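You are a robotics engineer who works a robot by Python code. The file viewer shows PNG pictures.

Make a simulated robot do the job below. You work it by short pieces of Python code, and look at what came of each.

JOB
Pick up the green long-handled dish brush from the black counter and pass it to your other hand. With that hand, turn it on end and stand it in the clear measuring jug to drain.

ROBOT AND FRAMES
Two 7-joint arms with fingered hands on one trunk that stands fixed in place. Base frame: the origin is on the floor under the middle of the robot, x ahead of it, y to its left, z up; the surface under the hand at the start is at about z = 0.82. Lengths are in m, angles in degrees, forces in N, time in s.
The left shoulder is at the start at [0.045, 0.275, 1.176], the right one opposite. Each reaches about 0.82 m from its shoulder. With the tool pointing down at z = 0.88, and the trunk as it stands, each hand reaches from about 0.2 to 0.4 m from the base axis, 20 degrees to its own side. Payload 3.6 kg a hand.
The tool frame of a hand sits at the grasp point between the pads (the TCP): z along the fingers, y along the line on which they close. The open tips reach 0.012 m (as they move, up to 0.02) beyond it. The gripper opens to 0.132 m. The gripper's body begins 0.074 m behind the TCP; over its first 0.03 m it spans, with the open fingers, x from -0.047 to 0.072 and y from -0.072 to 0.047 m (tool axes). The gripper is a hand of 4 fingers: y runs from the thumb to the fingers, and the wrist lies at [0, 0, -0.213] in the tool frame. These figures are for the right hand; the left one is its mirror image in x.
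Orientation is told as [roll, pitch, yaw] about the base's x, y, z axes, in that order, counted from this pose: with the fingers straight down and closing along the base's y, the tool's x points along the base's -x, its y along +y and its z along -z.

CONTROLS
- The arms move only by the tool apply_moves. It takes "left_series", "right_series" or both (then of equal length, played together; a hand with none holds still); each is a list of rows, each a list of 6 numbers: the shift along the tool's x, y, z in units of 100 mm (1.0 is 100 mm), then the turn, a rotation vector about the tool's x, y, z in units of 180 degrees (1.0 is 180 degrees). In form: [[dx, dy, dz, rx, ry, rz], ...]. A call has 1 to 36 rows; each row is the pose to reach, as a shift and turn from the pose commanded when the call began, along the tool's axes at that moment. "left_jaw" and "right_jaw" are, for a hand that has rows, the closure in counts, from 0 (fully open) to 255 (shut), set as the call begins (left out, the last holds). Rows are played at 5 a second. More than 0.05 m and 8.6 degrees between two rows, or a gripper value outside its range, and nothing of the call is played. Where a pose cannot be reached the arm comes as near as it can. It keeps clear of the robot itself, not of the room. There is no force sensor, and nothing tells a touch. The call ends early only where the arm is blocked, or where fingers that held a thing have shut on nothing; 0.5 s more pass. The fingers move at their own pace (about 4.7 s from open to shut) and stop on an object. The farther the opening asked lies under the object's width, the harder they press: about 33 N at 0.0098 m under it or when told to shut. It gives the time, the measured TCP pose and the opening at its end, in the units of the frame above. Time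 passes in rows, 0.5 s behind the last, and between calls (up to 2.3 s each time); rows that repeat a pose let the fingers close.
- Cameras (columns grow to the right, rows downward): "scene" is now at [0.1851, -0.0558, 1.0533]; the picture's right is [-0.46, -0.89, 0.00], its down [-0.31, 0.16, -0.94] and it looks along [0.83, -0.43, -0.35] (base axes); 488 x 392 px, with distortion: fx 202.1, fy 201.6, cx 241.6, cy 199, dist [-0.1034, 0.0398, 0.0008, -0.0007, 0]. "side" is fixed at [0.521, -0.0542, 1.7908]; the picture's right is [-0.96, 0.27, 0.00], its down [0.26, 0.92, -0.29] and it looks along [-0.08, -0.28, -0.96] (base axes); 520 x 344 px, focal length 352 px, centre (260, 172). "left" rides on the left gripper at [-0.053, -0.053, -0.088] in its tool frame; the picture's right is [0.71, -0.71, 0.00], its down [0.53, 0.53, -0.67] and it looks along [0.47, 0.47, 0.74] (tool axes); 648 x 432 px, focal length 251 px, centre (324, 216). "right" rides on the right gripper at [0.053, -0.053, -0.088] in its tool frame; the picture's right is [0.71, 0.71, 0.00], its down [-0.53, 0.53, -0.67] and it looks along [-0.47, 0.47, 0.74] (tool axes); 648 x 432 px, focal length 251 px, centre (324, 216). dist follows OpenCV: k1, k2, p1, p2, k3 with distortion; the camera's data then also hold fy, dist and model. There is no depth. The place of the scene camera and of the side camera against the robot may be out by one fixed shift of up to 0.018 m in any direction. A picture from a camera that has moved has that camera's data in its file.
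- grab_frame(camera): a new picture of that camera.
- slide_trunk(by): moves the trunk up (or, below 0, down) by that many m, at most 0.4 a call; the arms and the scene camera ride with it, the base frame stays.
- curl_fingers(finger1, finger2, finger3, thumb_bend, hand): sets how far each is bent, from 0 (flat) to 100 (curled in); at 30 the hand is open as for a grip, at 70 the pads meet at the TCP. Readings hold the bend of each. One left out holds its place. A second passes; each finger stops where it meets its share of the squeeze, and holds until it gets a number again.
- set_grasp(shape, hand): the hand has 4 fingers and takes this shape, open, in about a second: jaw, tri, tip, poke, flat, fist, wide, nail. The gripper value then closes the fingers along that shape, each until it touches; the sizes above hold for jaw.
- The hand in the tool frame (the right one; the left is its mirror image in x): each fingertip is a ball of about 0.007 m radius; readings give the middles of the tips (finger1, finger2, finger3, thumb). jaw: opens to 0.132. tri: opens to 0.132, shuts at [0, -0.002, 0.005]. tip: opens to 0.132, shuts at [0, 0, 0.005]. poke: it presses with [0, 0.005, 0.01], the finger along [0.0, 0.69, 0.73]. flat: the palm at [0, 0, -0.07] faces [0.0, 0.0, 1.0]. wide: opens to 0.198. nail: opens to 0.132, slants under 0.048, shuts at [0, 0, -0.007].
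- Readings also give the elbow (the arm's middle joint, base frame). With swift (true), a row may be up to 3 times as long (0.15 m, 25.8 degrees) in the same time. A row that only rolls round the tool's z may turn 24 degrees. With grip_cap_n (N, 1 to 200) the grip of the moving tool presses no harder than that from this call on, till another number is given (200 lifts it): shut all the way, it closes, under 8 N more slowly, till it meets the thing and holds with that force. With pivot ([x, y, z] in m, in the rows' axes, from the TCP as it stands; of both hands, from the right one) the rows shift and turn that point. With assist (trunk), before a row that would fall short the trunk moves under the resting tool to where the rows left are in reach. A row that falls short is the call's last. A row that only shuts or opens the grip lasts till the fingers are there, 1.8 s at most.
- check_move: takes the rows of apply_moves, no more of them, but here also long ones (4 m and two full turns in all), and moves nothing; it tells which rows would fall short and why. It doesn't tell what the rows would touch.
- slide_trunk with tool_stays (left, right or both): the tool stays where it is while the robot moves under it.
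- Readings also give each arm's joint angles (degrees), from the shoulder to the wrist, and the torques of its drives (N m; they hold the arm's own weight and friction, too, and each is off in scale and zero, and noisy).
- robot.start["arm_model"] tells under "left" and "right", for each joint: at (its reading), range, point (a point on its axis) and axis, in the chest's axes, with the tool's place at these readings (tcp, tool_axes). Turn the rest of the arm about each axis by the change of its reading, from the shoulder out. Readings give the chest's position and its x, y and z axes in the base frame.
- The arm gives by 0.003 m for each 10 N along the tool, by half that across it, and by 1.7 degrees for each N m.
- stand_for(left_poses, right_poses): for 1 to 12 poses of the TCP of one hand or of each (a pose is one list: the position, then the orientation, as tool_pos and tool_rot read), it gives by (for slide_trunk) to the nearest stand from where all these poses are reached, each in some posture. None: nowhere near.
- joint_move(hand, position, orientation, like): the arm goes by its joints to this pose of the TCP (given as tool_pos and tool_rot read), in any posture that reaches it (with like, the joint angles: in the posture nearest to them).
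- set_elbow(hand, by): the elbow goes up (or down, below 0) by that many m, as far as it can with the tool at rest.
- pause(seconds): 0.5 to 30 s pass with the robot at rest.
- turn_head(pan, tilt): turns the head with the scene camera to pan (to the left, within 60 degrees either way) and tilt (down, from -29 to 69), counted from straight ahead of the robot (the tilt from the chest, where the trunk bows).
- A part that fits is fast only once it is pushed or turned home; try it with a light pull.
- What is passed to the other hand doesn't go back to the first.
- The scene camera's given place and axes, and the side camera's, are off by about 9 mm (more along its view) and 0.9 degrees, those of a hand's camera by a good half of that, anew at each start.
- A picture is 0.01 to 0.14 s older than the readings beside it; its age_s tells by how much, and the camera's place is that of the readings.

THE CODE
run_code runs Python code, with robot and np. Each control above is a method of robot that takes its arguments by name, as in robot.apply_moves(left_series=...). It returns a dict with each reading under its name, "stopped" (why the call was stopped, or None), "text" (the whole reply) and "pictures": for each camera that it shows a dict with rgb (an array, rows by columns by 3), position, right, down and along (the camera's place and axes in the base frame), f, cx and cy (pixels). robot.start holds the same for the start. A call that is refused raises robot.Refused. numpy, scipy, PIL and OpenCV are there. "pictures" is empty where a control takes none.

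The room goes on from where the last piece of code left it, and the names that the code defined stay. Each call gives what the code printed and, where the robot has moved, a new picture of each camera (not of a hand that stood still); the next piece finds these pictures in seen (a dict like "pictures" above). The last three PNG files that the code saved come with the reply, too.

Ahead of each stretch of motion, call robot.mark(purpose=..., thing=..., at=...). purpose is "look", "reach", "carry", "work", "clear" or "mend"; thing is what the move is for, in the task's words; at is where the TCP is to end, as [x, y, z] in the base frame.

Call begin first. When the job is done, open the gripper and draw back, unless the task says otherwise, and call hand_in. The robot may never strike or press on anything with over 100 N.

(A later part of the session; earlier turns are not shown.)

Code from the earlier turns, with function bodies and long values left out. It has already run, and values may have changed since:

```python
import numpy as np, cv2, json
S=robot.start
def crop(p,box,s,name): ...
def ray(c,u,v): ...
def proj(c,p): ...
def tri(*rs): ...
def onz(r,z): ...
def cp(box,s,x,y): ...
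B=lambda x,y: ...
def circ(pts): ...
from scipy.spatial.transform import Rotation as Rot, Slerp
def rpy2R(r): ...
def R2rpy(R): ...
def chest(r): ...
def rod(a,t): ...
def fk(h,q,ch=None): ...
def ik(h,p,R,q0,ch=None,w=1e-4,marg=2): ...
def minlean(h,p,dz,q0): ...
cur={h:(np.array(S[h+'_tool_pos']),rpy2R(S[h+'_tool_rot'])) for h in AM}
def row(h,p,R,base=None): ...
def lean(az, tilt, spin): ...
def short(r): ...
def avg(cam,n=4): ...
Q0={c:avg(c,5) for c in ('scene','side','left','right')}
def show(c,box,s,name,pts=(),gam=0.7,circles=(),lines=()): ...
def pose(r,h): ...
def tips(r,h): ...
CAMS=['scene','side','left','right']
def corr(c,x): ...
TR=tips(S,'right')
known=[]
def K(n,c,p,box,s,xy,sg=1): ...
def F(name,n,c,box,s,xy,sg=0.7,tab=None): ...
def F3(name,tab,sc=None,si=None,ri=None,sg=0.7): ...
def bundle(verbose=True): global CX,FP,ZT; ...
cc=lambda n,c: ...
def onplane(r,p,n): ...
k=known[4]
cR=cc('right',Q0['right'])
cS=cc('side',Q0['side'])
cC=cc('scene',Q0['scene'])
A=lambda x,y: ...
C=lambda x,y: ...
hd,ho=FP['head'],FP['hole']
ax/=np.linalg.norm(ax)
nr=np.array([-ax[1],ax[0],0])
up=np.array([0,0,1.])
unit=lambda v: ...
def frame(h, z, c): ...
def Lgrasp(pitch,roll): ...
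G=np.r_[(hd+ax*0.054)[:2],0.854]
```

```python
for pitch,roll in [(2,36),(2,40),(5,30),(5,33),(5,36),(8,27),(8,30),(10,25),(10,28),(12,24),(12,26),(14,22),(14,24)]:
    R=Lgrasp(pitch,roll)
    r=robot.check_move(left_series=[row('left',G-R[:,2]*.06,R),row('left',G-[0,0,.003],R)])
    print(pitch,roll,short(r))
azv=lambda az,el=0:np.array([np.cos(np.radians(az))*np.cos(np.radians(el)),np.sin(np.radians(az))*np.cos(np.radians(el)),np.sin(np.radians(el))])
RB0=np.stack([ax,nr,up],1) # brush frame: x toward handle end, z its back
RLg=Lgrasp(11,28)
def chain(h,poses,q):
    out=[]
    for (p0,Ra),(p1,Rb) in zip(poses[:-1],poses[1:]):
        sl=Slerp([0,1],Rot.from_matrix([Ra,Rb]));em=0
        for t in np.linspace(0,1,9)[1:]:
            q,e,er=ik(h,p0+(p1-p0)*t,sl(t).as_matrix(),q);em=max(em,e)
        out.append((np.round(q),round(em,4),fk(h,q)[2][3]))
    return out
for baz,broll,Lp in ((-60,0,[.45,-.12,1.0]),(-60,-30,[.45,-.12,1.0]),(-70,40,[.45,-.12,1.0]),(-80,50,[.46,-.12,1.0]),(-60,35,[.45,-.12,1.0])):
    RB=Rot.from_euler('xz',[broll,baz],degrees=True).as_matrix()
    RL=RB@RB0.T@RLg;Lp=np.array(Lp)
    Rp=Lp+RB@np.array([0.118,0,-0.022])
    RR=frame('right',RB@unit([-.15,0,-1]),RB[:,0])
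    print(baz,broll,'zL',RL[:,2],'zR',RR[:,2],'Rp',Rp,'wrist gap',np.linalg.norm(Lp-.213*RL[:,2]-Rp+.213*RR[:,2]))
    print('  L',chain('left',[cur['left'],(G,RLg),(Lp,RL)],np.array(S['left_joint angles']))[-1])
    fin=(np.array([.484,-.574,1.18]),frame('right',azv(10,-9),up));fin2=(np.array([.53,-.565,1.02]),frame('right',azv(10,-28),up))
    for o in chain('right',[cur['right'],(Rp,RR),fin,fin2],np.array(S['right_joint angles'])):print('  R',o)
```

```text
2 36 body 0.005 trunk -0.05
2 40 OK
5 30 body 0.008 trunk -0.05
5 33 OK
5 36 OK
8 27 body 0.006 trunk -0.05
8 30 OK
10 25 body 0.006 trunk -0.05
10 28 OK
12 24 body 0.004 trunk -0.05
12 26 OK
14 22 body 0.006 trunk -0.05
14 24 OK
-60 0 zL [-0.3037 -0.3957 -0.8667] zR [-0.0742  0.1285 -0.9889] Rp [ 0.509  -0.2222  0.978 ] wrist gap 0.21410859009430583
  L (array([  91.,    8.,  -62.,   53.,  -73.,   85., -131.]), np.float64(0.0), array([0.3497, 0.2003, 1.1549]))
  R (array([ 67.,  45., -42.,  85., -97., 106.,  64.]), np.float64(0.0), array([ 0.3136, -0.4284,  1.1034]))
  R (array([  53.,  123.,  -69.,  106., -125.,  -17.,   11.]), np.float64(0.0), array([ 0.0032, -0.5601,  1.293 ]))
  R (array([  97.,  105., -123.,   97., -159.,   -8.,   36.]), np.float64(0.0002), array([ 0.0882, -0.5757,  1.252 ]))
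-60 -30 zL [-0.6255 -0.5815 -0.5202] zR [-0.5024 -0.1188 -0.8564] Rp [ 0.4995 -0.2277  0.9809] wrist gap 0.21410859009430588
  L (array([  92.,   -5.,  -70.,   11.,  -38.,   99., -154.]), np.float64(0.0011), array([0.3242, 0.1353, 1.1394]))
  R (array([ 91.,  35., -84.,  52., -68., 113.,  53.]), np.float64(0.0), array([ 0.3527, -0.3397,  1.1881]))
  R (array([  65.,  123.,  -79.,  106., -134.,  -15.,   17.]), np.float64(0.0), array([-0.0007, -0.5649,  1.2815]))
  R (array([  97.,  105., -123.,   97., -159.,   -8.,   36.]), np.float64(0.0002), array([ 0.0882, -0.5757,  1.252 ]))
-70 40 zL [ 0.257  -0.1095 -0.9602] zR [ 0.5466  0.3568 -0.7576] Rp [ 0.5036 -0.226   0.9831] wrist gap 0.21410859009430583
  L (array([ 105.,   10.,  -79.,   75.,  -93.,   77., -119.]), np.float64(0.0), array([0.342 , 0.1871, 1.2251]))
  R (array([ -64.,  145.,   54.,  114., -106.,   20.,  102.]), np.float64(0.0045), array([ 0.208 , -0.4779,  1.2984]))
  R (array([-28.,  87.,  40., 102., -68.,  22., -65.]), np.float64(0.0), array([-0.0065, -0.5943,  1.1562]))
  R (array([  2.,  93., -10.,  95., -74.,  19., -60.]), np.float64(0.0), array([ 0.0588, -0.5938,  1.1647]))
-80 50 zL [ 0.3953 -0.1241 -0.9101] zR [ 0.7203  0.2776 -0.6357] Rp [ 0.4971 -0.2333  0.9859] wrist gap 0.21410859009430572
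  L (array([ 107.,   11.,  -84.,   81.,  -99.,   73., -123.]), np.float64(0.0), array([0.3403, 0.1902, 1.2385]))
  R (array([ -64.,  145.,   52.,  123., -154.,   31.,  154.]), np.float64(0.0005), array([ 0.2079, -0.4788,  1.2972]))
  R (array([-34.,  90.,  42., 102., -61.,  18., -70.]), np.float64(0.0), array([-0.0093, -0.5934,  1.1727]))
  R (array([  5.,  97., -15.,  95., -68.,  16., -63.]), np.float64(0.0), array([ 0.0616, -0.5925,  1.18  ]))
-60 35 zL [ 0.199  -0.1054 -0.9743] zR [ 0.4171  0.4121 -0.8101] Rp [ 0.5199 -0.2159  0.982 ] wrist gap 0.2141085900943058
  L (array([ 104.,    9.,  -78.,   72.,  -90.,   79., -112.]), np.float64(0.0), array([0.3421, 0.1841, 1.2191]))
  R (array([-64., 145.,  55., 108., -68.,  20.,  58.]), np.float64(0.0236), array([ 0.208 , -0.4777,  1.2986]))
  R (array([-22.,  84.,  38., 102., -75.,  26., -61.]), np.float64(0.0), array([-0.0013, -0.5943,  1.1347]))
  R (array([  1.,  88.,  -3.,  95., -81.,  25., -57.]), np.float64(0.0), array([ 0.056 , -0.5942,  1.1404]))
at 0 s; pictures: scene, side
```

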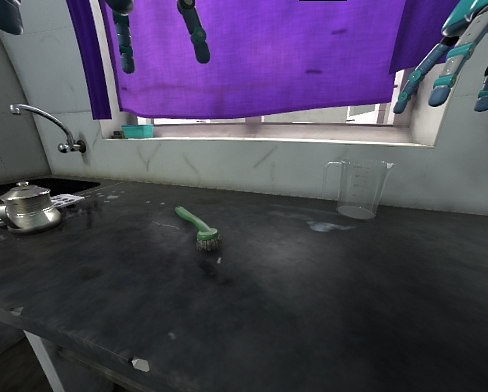

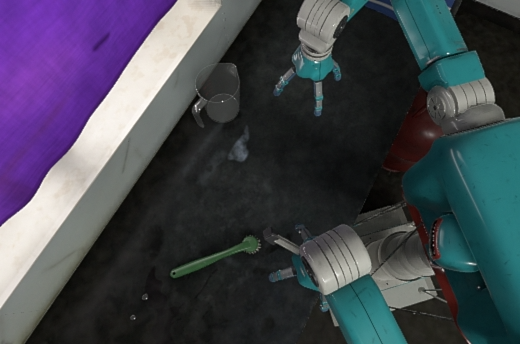

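```python
from math import comb
def bez(ctrl,t):
    n=len(ctrl)-1;return sum(comb(n,i)*t**i*(1-t)**(n-i)*np.array(c,float) for i,c in enumerate(ctrl))
ease=lambda t:0.5-0.5*np.cos(np.pi*np.clip(t,0,1))
def path(h,ctrl,R1,n,r0=0.,r1=1.,start=None):
    p0,Ra=start or cur[h];ctrl=[p0]+list(ctrl)
    ts=np.linspace(0,1,300);pts=np.array([bez(ctrl,t) for t in ts]);L=np.r_[0,np.cumsum(np.linalg.norm(np.diff(pts,axis=0),axis=1))]+1e-9*ts
    sl=Slerp([0,1],Rot.from_matrix([Ra,R1]));out=[]
    for i in range(1,n+1):
        u=i/n;out.append((bez(ctrl,np.interp(ease(u)*L[-1],L,ts)),sl(ease((u-r0)/(r1-r0))).as_matrix()))
    return out
def steps(h,ps):
    a=[cur[h]]+ps
    return max(np.linalg.norm(x[0]-y[0]) for x,y in zip(a,a[1:])),max(np.degrees(Rot.from_matrix(x[1].T@y[1]).magnitude()) for x,y in zip(a,a[1:]))
def check(**ps):
    return robot.check_move(**{h+'_series':[row(h,*x) for x in v] for h,v in ps.items()})['text']
def go(left=None,right=None,**kw):
    global last
    ps={h:v for h,v in (('left',left),('right',right)) if v}
    last=robot.apply_moves(**{h+'_series':[row(h,*x) for x in v] for h,v in ps.items()},**kw)
    for h,v in ps.items():
        p,R=pose(last,h);print(h,'off by',p-v[-1][0],np.degrees(Rot.from_matrix(R@v[-1][1].T).as_rotvec()))
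        cur[h]=v[-1] if not last['stopped'] else (p,R)
    print(last['text']);return last
RLg=Lgrasp(11,29)
for baz,broll in ((-60,15),(-60,30),(-70,40)):
    RB=Rot.from_euler('xz',[broll,baz],degrees=True).as_matrix();Lp=np.array([.45,-.12,1.0])
    Rp=Lp+RB@np.array([0.118,0,-0.022]);RR=frame('right',RB@unit([-.15,0,-1]),RB[:,0])
    print(baz,broll,check(left=[(G,RLg),(Lp,RB@RB0.T@RLg)]).split('\n')[0])
    seq=[(Rp-RR[:,2]*.08,RR),(Rp,RR),fin,fin2]
    print(check(left=[(Lp,RB@RB0.T@RLg)]*4,right=seq).split('\n')[0])
pre=G-RLg[:,2]*0.06
pa=path('left',[pre-RLg[:,2]*0.08,pre],RLg,15,0,.9)
print(steps('left',pa),check(left=pa))
```

```text
-60 15 every row is in reach
every row is in reach
-60 30 every row is in reach
every row is in reach
-70 40 every row is in reach
every row is in reach
(np.float64(0.02795851826636941), np.float64(5.604493095665098)) every row is in reach
left fingertips at the last pose, as now bent (base frame): [[0.606, -0.16, 0.937], [0.599, -0.07, 0.887], [0.498, -0.088, 0.869], [0.506, -0.178, 0.919]]
at 0 s; pictures: scene, side
```

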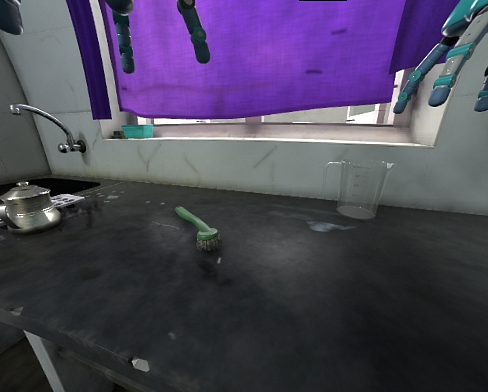

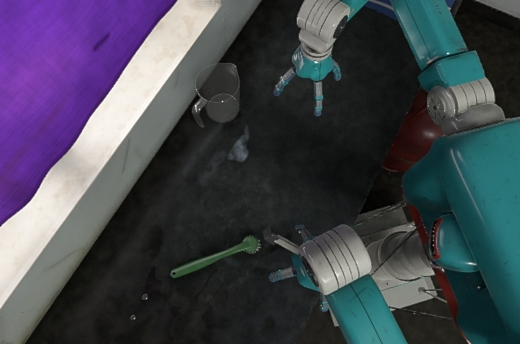

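```python
robot.mark(purpose='reach',thing='green long-handled dish brush',at=[float(x) for x in G])
r1=go(left=pa,left_jaw=148)
Q1={c:avg(c,3) for c in CAMS}
tc=[(t,.007) for t in tips(r1,'left')]
show(cc('left',Q1['left']),(0,0,648,432),2,'a.png',pts=[G,FP['head'],FP['hole'],FP['mark']],circles=tc)
show(cc('scene',Q1['scene']),(130,140,250,265),8,'b.png',pts=[G,FP['head']],circles=tc)
show(cc('right',Q1['right']),(265,230,385,335),9,'c.png',pts=[G,FP['head']],circles=tc)
```

```text
left off by [-0.0011  0.0018  0.0016] [ 0.1497 -0.0529 -0.1149]
clock: 4.0
left_tool_pos: [0.5513, -0.1212, 0.9071]
left_tool_rot: [-14.5, -27.4, -34.1]
left_grip_width: 0.0562
left_shape: jaw
left_bend: [53.0, 53.0, 53.0, 53.0]
left_fingertips: [[-0.0341, 0.0008, 0.0055], [0.0004, 0.0343, 0.0059], [0.0341, -0.0003, 0.0049], [0.0002, -0.0343, 0.0054]]
left_joint angles: [84.5, 10.5, -73.6, 59.1, -98.0, 54.7, -63.4]
left_joint torques: [11.92, 4.94, 7.63, 1.29, -0.15, -0.46, 0.02]
left_elbow: [0.3513, 0.2219, 1.1196]
right_tool_pos: [0.2915, -0.4404, 1.0836]
right_tool_rot: [-0.1, 0.1, 0.1]
right_grip_width: 0.1319
right_shape: jaw
right_bend: [30.0, 30.0, 30.0, 30.0]
right_fingertips: [[0.0724, 0.0004, 0.0052], [0.0003, 0.0723, 0.0046], [-0.0723, 0.0, 0.0051], [0.0, -0.0729, 0.0053]]
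right_joint angles: [2.3, 99.9, 23.6, 122.1, -68.1, 104.6, 127.6]
right_joint torques: [3.81, 10.0, 5.83, -1.68, 0.04, 0.01, 0.03]
right_elbow: [0.0551, -0.5902, 1.2149]
left joints allow a turn about the tool's z of: [110.0, -240.0]
trunk travel left (down, up): [-0.426, 0.249]
chest position: [0.0065, 0.0001, 1.1497]
chest axes: [[0.9996, 0.0001, -0.0289], [-0.0001, 1.0, 0.0], [0.0289, 0.0, 0.9996]]
head pan, tilt: [-27.2, 20.4]
at 4 s; pictures: scene, left, side, a.png, b.png, c.png
```

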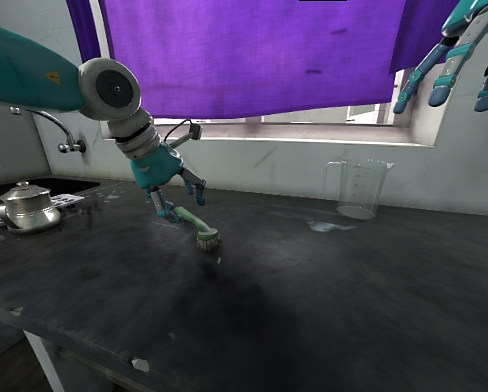

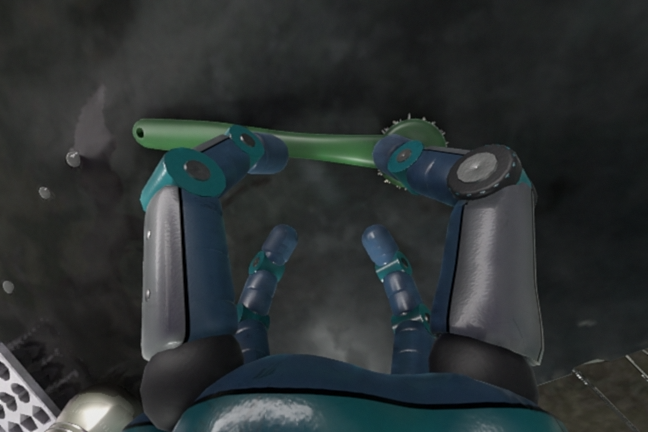

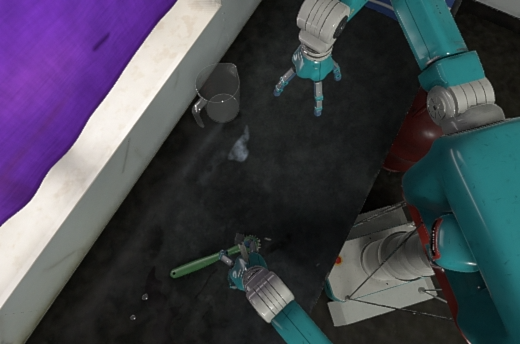

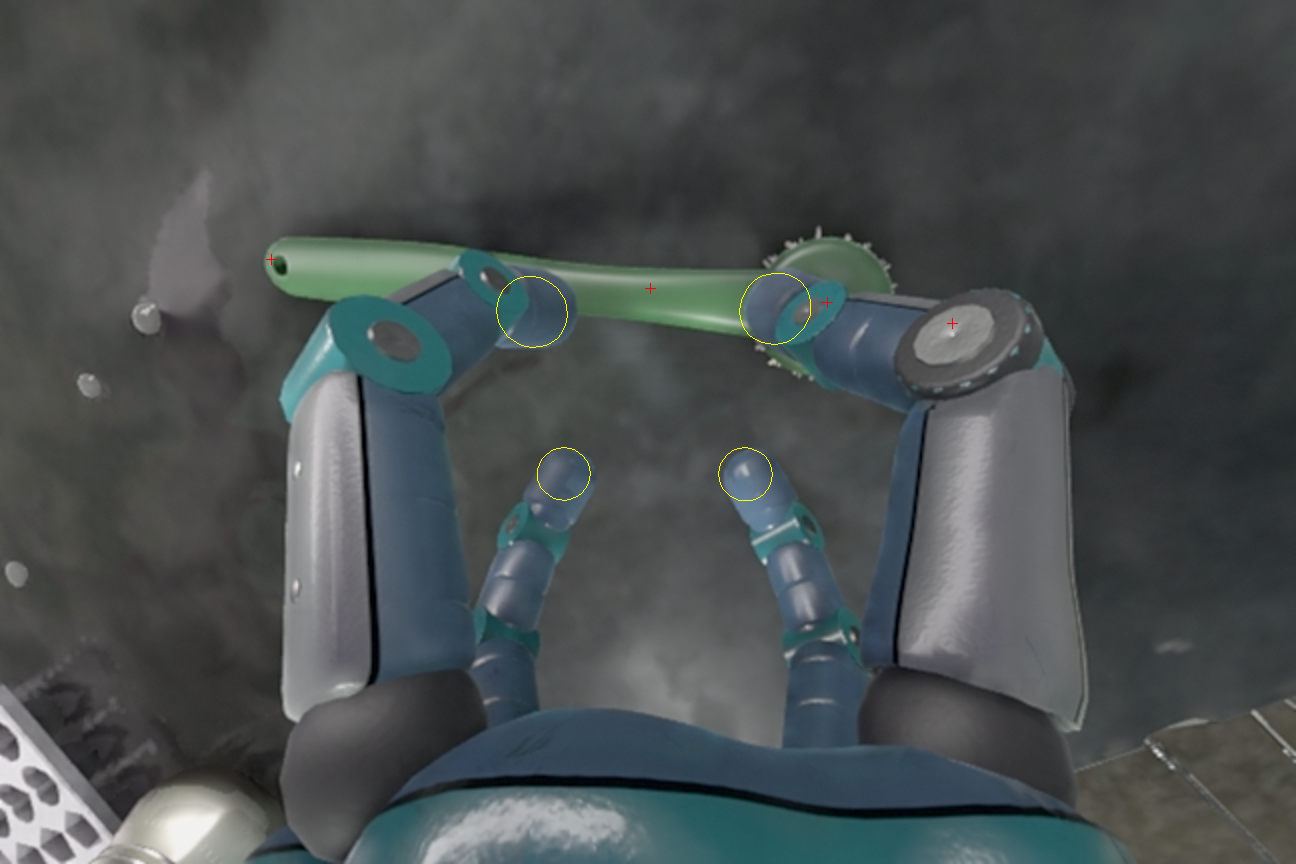

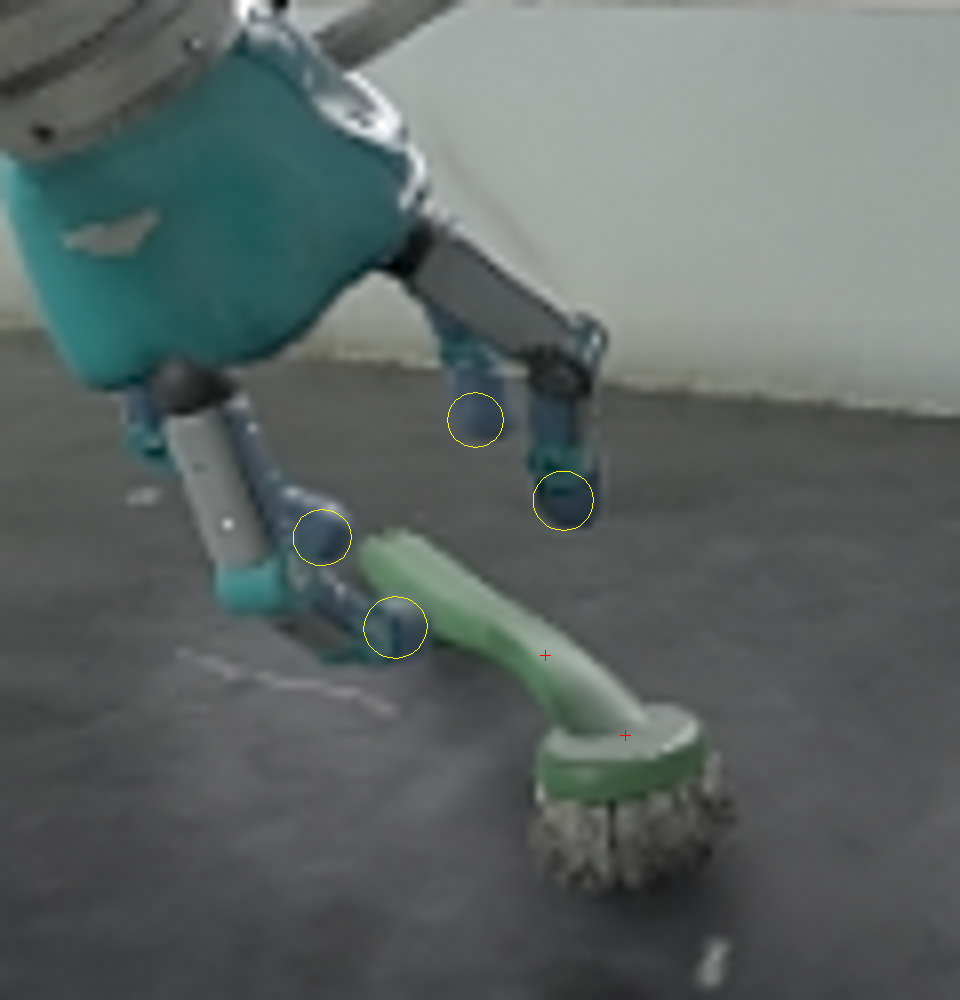

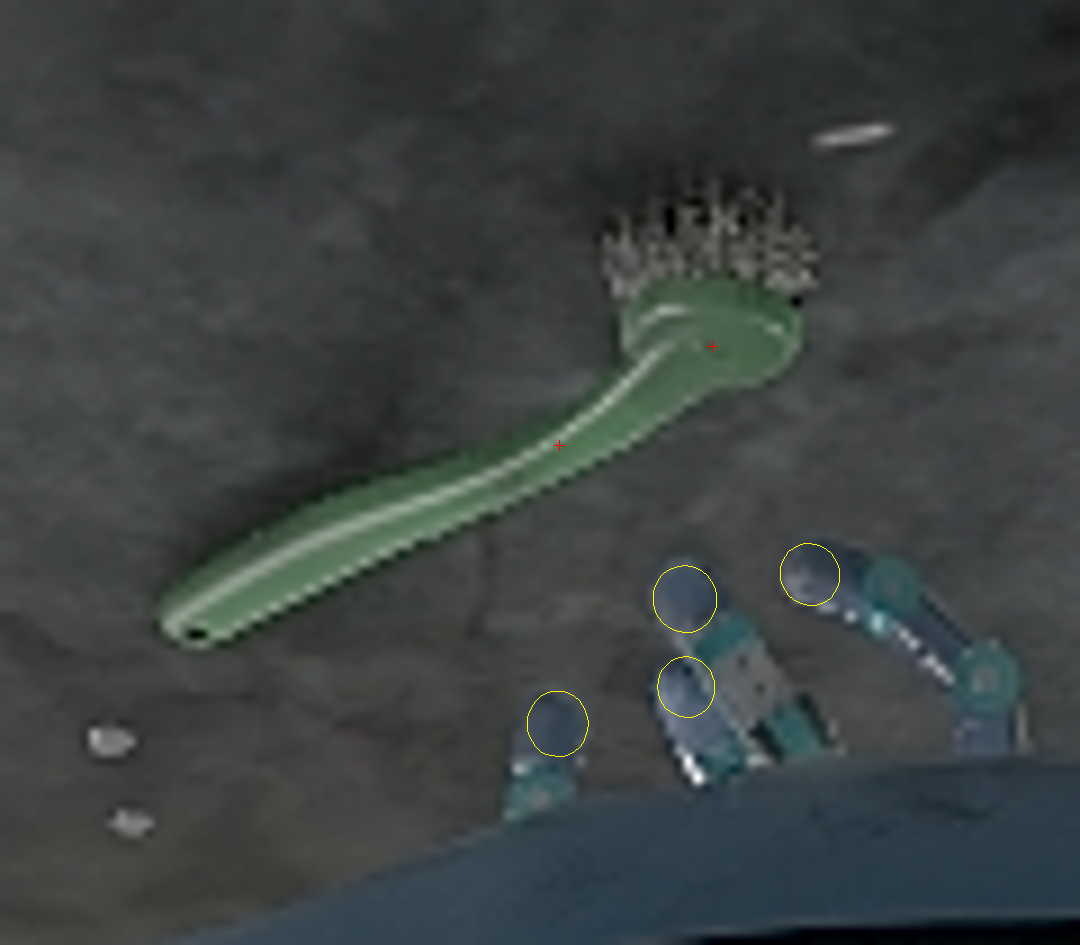

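```python
T1=tips(r1,'left')
for p,xy in ((T1[0],(539,309)),(T1[3],(782,308)),(T1[1],(567,476)),(T1[2],(750,476))): K('left',Q1['left'],p,(0,0),2,xy,1.5)
for p,xy in ((T1[0],(478,413)),(T1[3],(568,497)),(T1[1],(324,532)),(T1[2],(402,628))): K('scene',Q1['scene'],p,(130,140),8,xy,.6)
for p,xy in ((T1[0],(555,720)),(T1[3],(684,593)),(T1[2],(812,573))): K('right',Q1['right'],p,(265,230),9,xy,.6)
F('hole','left',Q1['left'],(0,0),2,(277,265),1);F('drop1','left',Q1['left'],(0,0),2,(146,317),1);F('drop2','left',Q1['left'],(0,0),2,(90,385),1)
bundle()
cL=cc('left',Q1['left']);cR=cc('right',Q1['right'])
for a,b in [((585,263),(585,317)),((620,266),(620,319)),((650,268),(650,322)),((690,270),(690,329)),((735,271),(735,334))]:
    pa_=onz(ray(cL,*cp((0,0),2,*a)),.854);pb=onz(ray(cL,*cp((0,0),2,*b)),.854);print((pa_+pb)/2,np.linalg.norm(pa_-pb))
show(cL,(270,110,450,200),7,'a.png',pts=[G,FP['head']])
show(cR,(305,250,360,295),20,'b.png',pts=[G,G+ax*.015,G-ax*.015,FP['head']])
```

```text
rms 0.6014564387297061 max 2.084603526995517 table 0.8199771689631807 0.0010804348195448453
scene [ 0.0008  0.0122 -0.0024] [0.7904 0.2428 0.0236]
side [ 0.0054 -0.0041  0.002 ] [0.2385 0.2334 0.1273]
left [-0.0018  0.0007  0.0015] [ 0.0046 -0.7166  0.1167]
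right [-0.0012  0.0051 -0.0025] [ 0.3175  0.6389 -0.0568]
drop1 [ 0.8101 -0.1011  0.821 ] [0.0022 0.001  0.0011]
drop2 [ 0.8488 -0.0605  0.8208] [0.0024 0.0011 0.0012]
stip [ 0.4289 -0.4988  0.82  ] [0.0016 0.0014 0.0012]
scor [ 0.5091 -0.4089  0.82  ] [0.0019 0.0016 0.0012]
mark [ 0.4636 -0.1556  0.8201] [0.0013 0.001  0.0011]
scr1 [ 0.6149 -0.1166  0.82  ] [0.0027 0.0019 0.0012]
scr2 [ 0.6859 -0.0619  0.82  ] [0.0029 0.0019 0.0012]
hole [ 0.7253 -0.1363  0.833 ] [0.0023 0.0009 0.0021]
head [ 0.512  -0.1541  0.8546] [0.0022 0.0018 0.0021]
spout [ 0.429  -0.6153  0.9679] [0.0023 0.0021 0.0027]
hroot [ 0.53   -0.5338  0.9616] [0.0033 0.0022 0.0038]
jbase [ 0.483  -0.5751  0.8214] [0.0024 0.0038 0.0038]
sill [ 0.4164 -0.7839  1.0054] [0.0026 0.0054 0.0032]
speck [ 0.3554 -0.0536  0.82  ] [0.0014 0.0013 0.0011]
[ 0.5886 -0.1464  0.854 ] 0.016954957342052015
[ 0.5769 -0.1474  0.854 ] 0.016466958028443945
[ 0.5671 -0.1482  0.854 ] 0.016637030157974464
[ 0.5542 -0.1489  0.854 ] 0.017999173038228483
[ 0.5402 -0.1502  0.854 ] 0.018983782063982286
at 4 s; pictures: a.png, b.png
```

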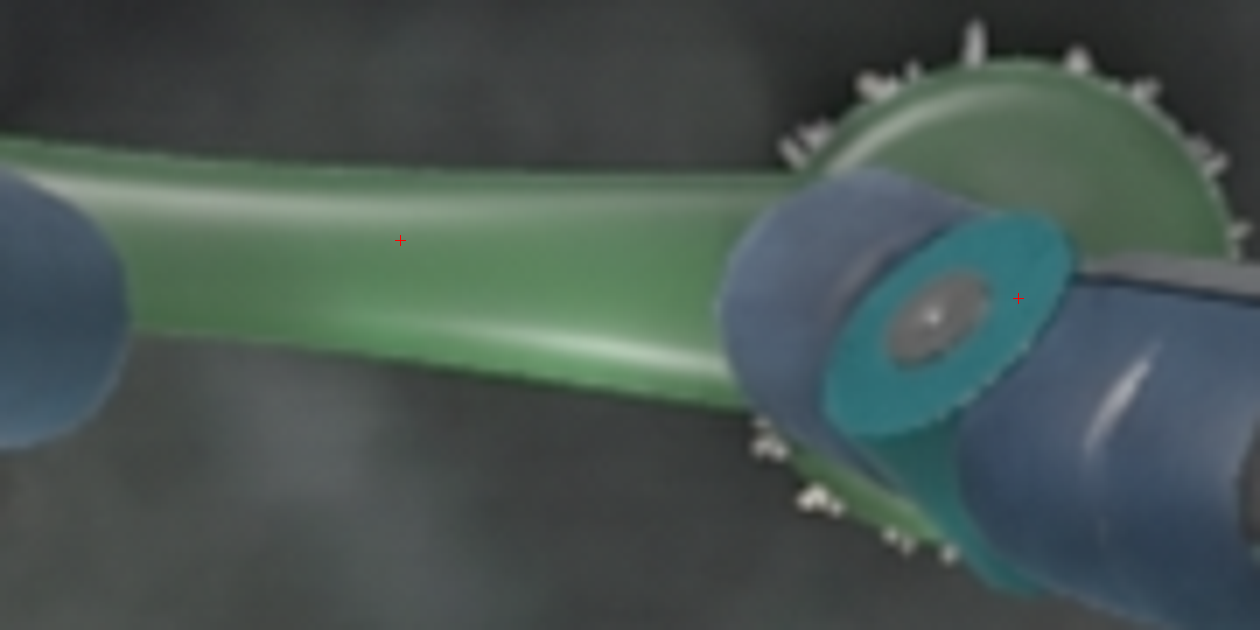

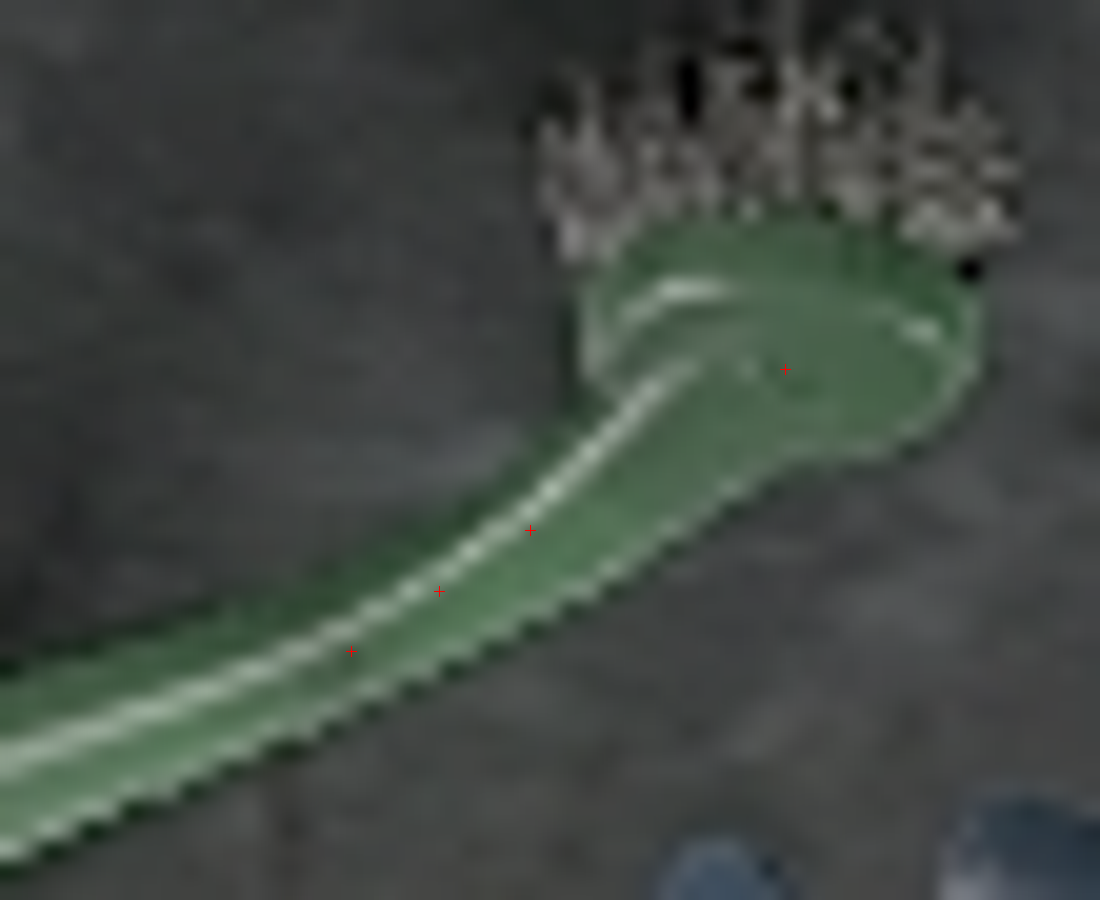

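```python
N=np.array([0.567,-0.1488,0.8525])
Gt=N-0.003*RLg[:,2]+np.array([.0005,-.0007,-.0005])
pb=path('left',[Gt],RLg,7)
print(check(left=pb))
robot.mark(purpose='reach',thing='green long-handled dish brush',at=[float(x) for x in Gt])
r2=go(left=pb)
Q2={c:avg(c,3) for c in CAMS}
tc=[(t,.007) for t in tips(r2,'left')]
p,R=pose(r2,'left');ctr=p+R[:,2]*.005
print('neck in tool',R.T@(N-p))
show(cc('left',Q2['left']),(100,110,560,300),3,'a.png',pts=[ctr],circles=tc)
show(cc('scene',Q2['scene']),(155,185,235,265),12,'b.png',pts=[ctr],circles=tc)
show(cc('right',Q2['right']),(275,235,365,315),12,'c.png',pts=[ctr],circles=tc)
```

```text
every row is in reach
left fingertips at the last pose, as now bent (base frame): [[0.592, -0.166, 0.868], [0.588, -0.124, 0.844], [0.542, -0.133, 0.836], [0.545, -0.174, 0.86]]
left off by [-0.0009  0.002   0.015 ] [ 0.4864  0.4435 -0.3157]
clock: 5.9
left_tool_pos: [0.5659, -0.1461, 0.8696]
left_tool_rot: [-14.5, -26.8, -34.3]
left_grip_width: 0.0541
left_shape: jaw
left_bend: [53.0, 53.0, 60.0, 53.0]
left_fingertips: [[-0.0341, 0.0008, 0.0055], [0.0004, 0.0343, 0.0059], [0.0236, 0.0003, 0.0029], [0.0002, -0.0343, 0.0054]]
left_joint angles: [83.5, -1.1, -72.4, 38.1, -94.5, 52.5, -75.8]
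left_joint torques: [2.98, -0.72, -0.34, 0.48, -0.25, 1.42, -0.09]
left_elbow: [0.3342, 0.1683, 1.0955]
right_tool_pos: [0.2897, -0.4407, 1.0836]
right_tool_rot: [-0.1, 0.0, 0.1]
right_grip_width: 0.1319
right_shape: jaw
right_bend: [30.0, 30.0, 30.0, 30.0]
right_fingertips: [[0.0724, 0.0004, 0.0052], [0.0003, 0.0723, 0.0046], [-0.0723, 0.0, 0.0051], [0.0, -0.0729, 0.0053]]
right_joint angles: [2.3, 99.8, 23.5, 122.2, -68.2, 104.6, 127.6]
right_joint torques: [3.54, 9.91, 6.07, -2.12, 0.08, 0.08, -0.05]
right_elbow: [0.0551, -0.5902, 1.2149]
left joints allow a turn about the tool's z of: [90.0, -250.0]
trunk travel left (down, up): [-0.426, 0.249]
chest position: [0.0054, 0.0002, 1.1484]
chest axes: [[0.9996, 0.0001, -0.0272], [-0.0001, 1.0, -0.0003], [0.0272, 0.0003, 0.9996]]
head pan, tilt: [-27.2, 20.4]
neck in tool [0.0055 0.0025 0.0162]
at 6 s; pictures: scene, left, side, a.png, b.png, c.png
```

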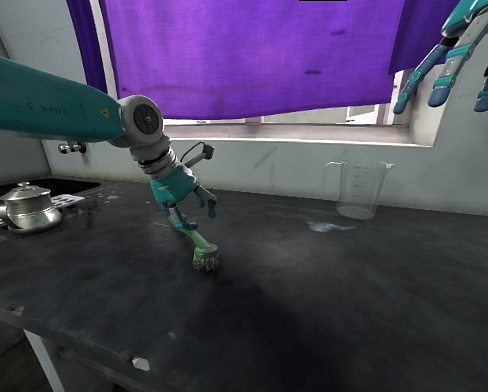

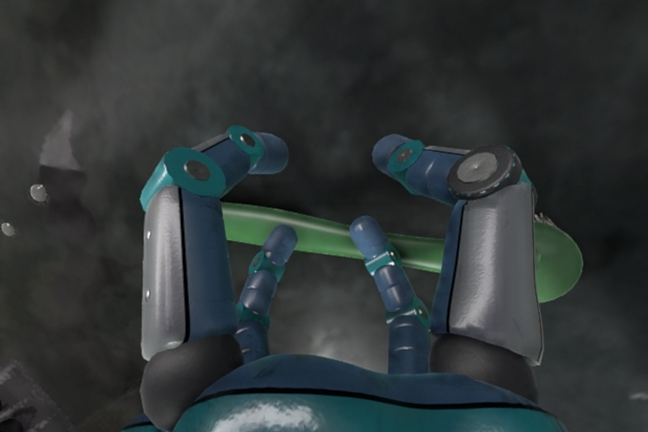

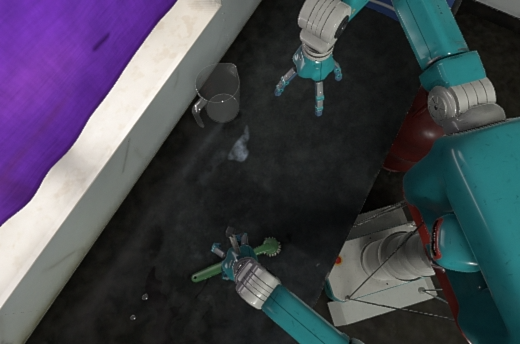

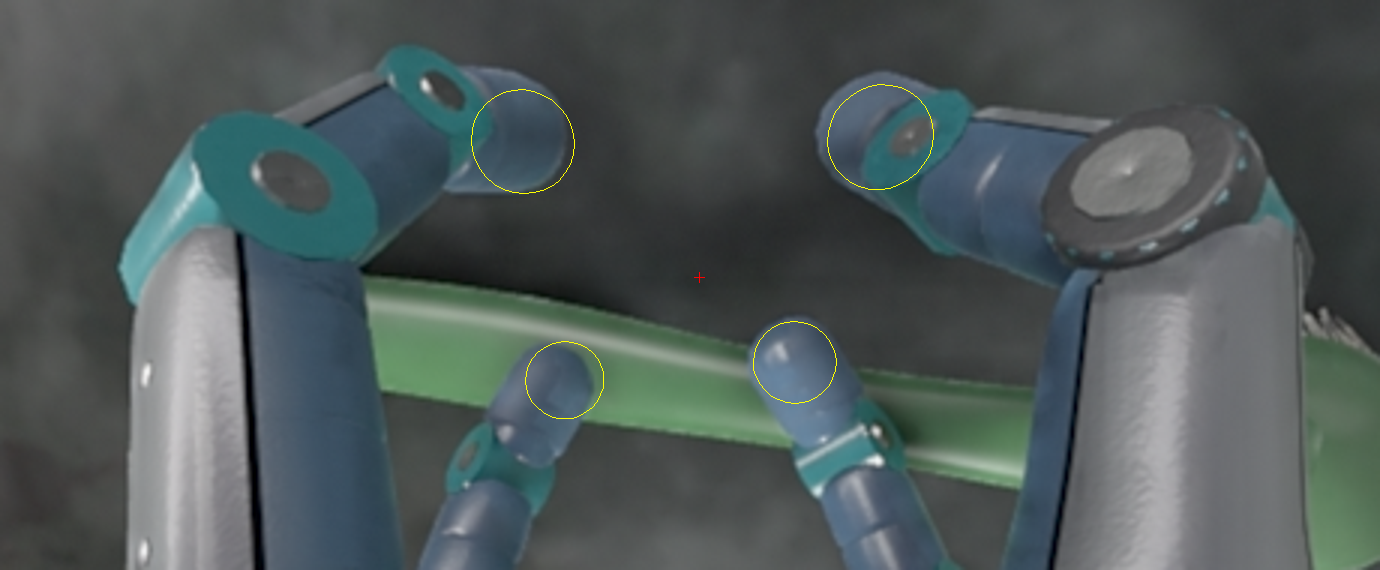

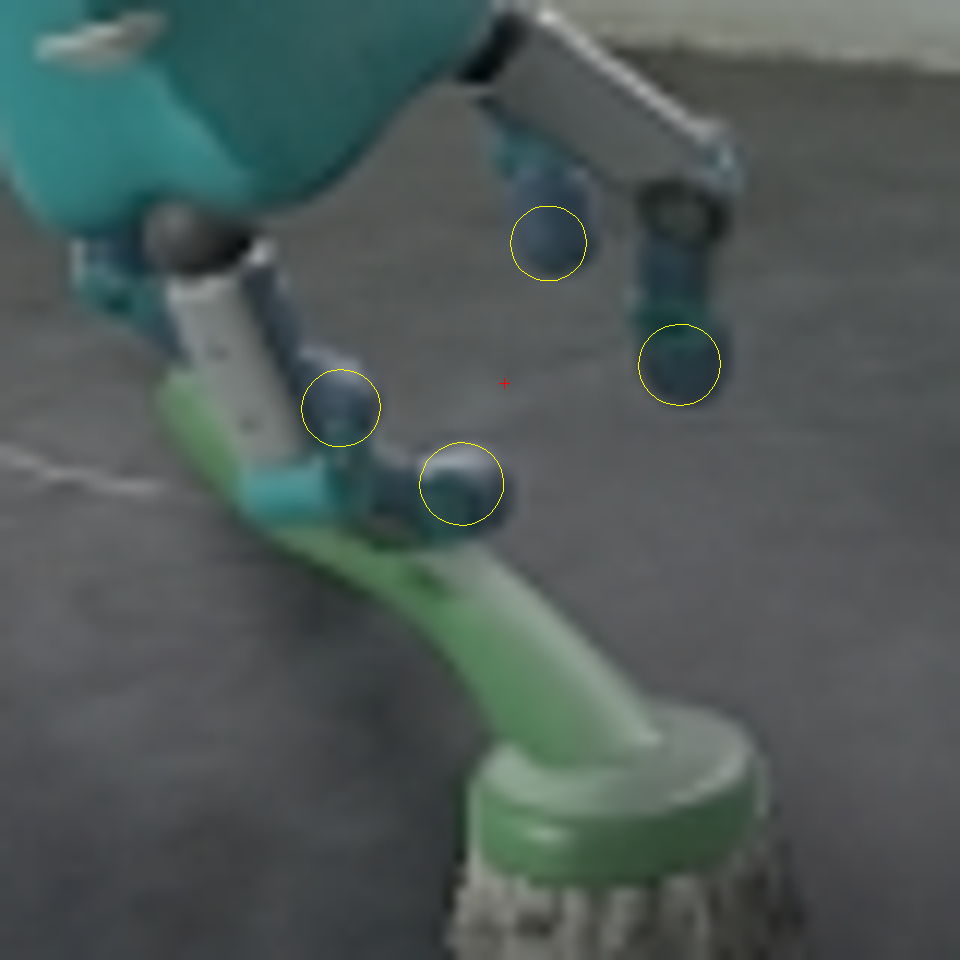

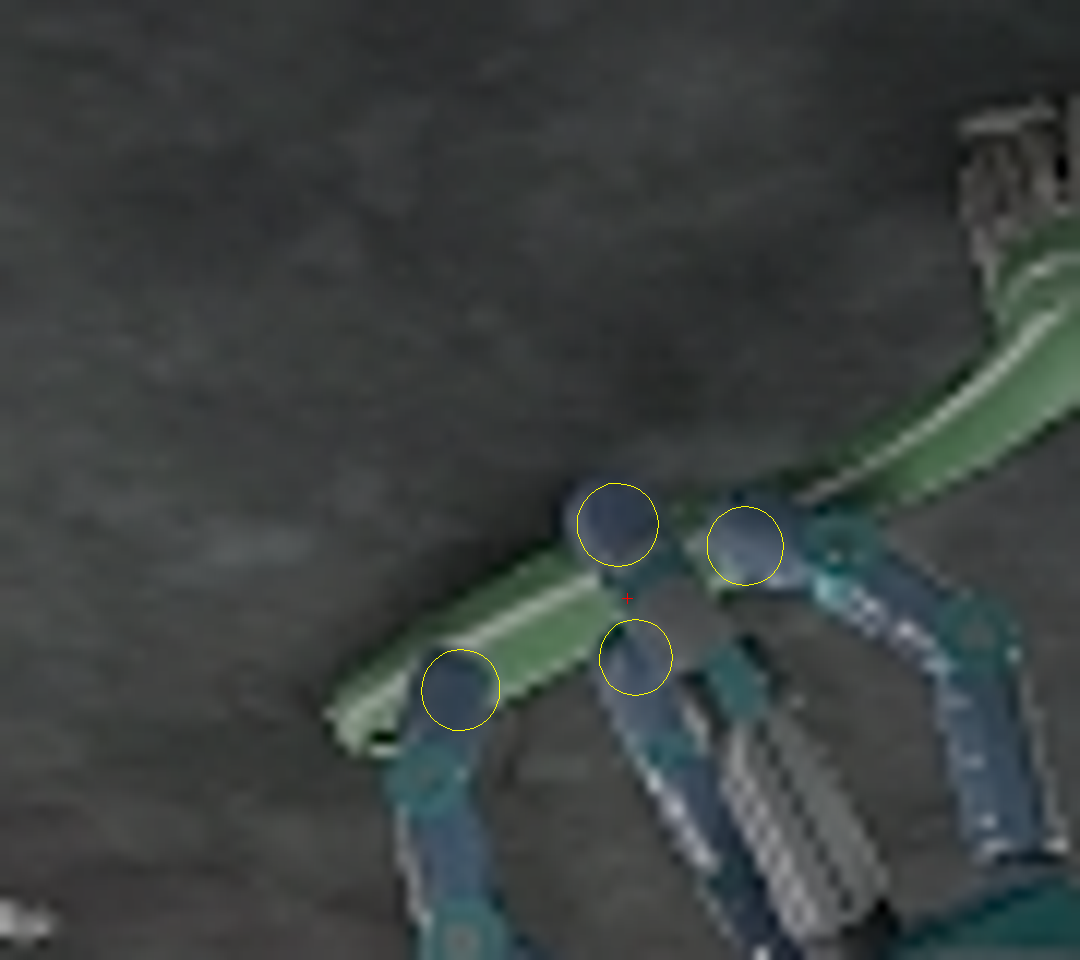

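```python
show(cc('side',Q2['side']),(185,225,295,290),12,'a.png')
show(cc('scene',Q2['scene']),(160,205,235,280),13,'b.png')
show(cc('right',Q2['right']),(295,230,395,305),12,'c.png')
```

```text
at 6 s; pictures: a.png, b.png, c.png
```

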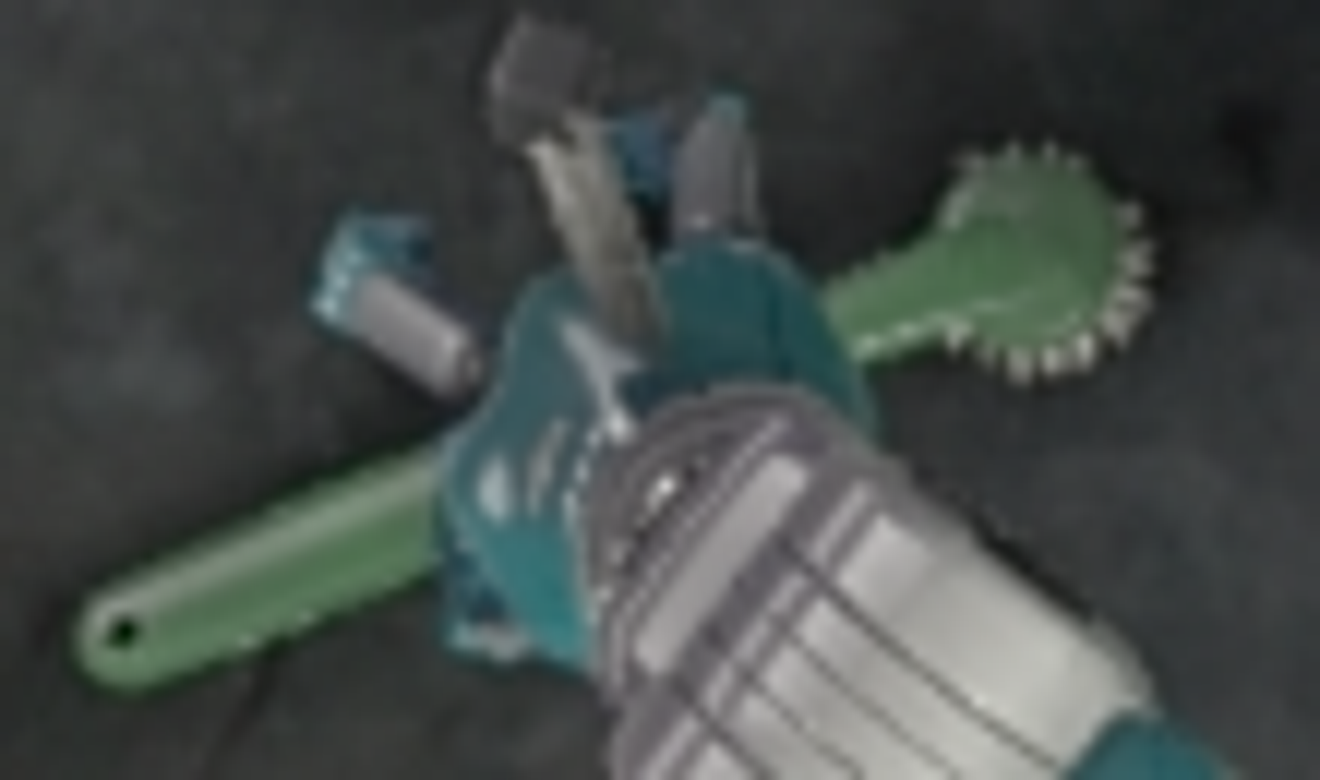

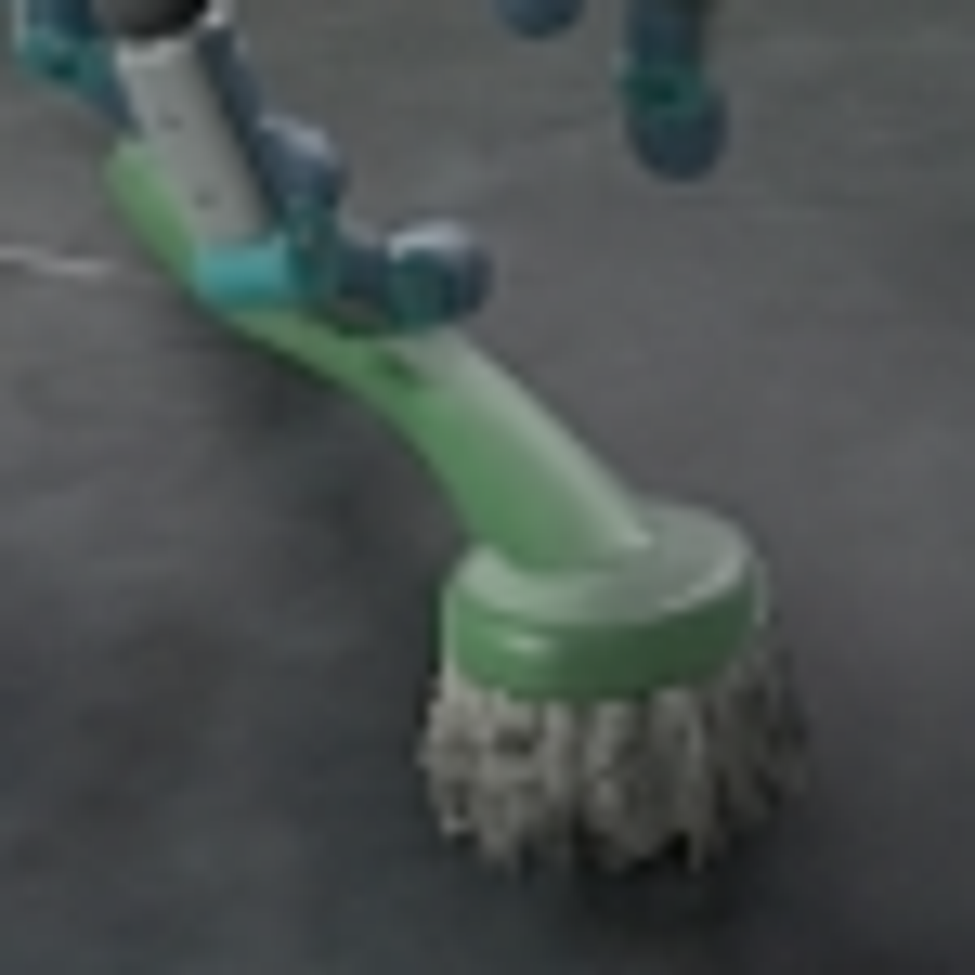

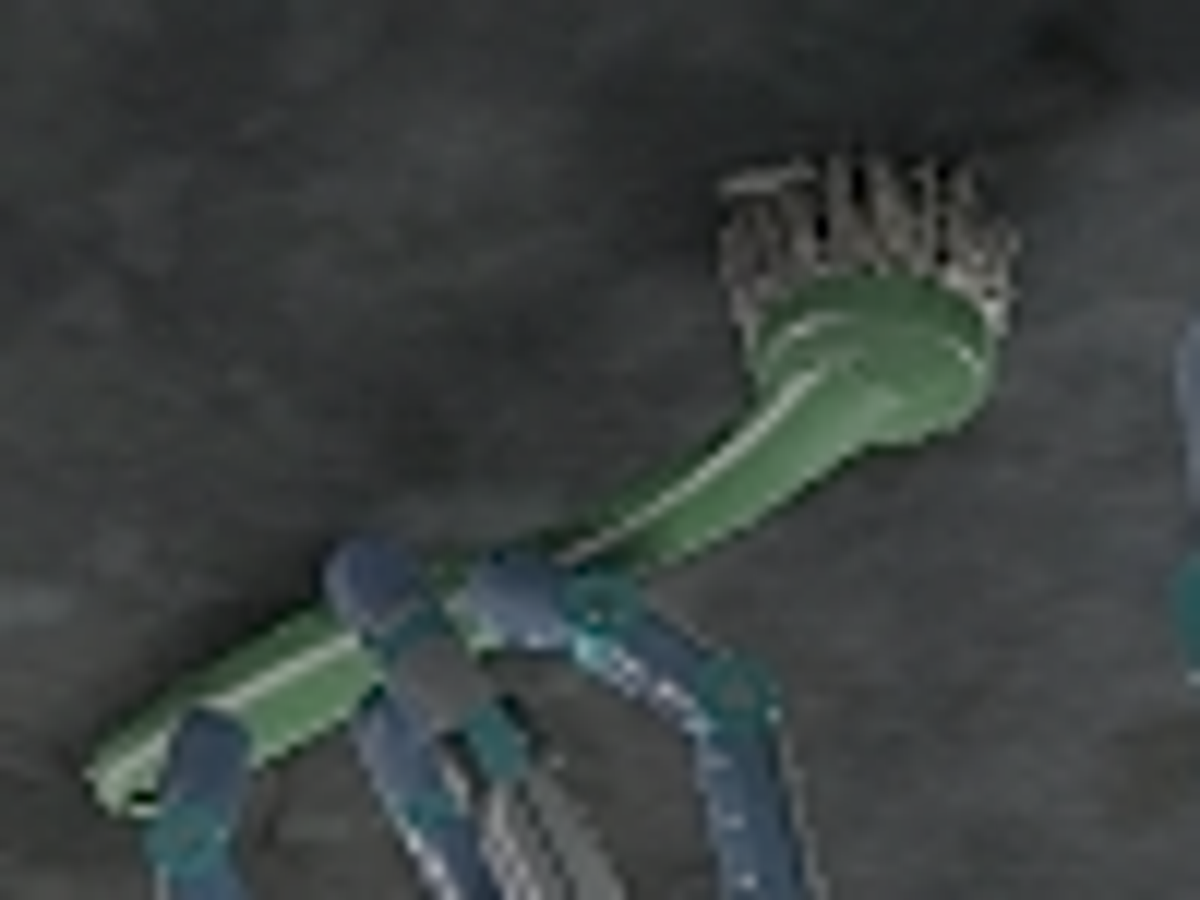

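```python
cS=cc('side',Q2['side']);cC=cc('scene',Q2['scene']);cR=cc('right',Q2['right']);cL=cc('left',Q2['left'])
hd,e=tri(ray(cS,*cp((185,225),12,1030,252)),ray(cC,*cp((160,205),13,602,565)),ray(cR,*cp((295,230),12,872,381)));print(hd,e)
ho,e=tri(ray(cS,*cp((185,225),12,123,631)),ray(cR,*cp((295,230),12,143,795)));print(ho,e, onz(ray(cS,*cp((185,225),12,123,631)),.833))
ho=onz(ray(cS,*cp((185,225),12,123,631)),.833)
print(np.linalg.norm(ho-hd),np.linalg.norm(FP['hole']-FP['head']))
for a,b,z in [((1020,387),(1020,488),.8545),((930,378),(930,472),.853),((750,343),(750,440),.848),((390,277),(390,392),.834)]:
    pa_=onz(ray(cL,*cp((100,110),3,*a)),z);pb=onz(ray(cL,*cp((100,110),3,*b)),z);print((pa_+pb)/2,np.linalg.norm(pa_-pb))
ax=ho-hd;ax[2]=0;ax=unit(ax);nr=np.array([-ax[1],ax[0],0]);print('az',np.degrees(np.arctan2(ax[1],ax[0])))
N=np.r_[(hd+ax*.056)[:2],.8525];print(N)
for pitch,roll in [(0,18),(0,22),(0,26),(3,15),(3,18),(3,22),(6,12),(6,15),(6,18),(9,12),(9,15)]:
    R=Lgrasp(pitch,roll)
    r=robot.check_move(left_series=[row('left',N-R[:,2]*.04,R),row('left',N,R)])
    print(pitch,roll,short(r))
print(robot.check_move(left_series=[[0]*6])['text'], tips(r2,'left'))
```

```text
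[ 0.4625 -0.1346  0.8524] [0.0013, 0.0007, 0.0014]
[ 0.6727 -0.1123  0.8329] [0.0004, 0.0004] [ 0.6724 -0.112   0.833 ]
0.21197985049670712 0.21503904641412463
[ 0.5099 -0.1298  0.8545] 0.01809262349801799
[ 0.5242 -0.1281  0.853 ] 0.017260430338173843
[ 0.5558 -0.1255  0.848 ] 0.018936109809121932
[ 0.6359 -0.1161  0.834 ] 0.026425499483445566
az 6.131696866136754
[ 0.5182 -0.1286  0.8525]
0 18 OK
0 22 OK
0 26 OK
3 15 OK
3 18 OK
3 22 OK
6 12 OK
6 15 OK
6 18 OK
9 12 OK
9 15 OK
every row is in reach
left fingertips at the last pose, as now bent (base frame): [[0.592, -0.166, 0.868], [0.588, -0.124, 0.844], [0.549, -0.137, 0.842], [0.545, -0.174, 0.86]] [[ 0.5928 -0.1652  0.88  ]
 [ 0.5888 -0.1233  0.8567]
 [ 0.5493 -0.1353  0.8564]
 [ 0.545  -0.1737  0.8725]]
at 6 s; pictures: scene, side
```

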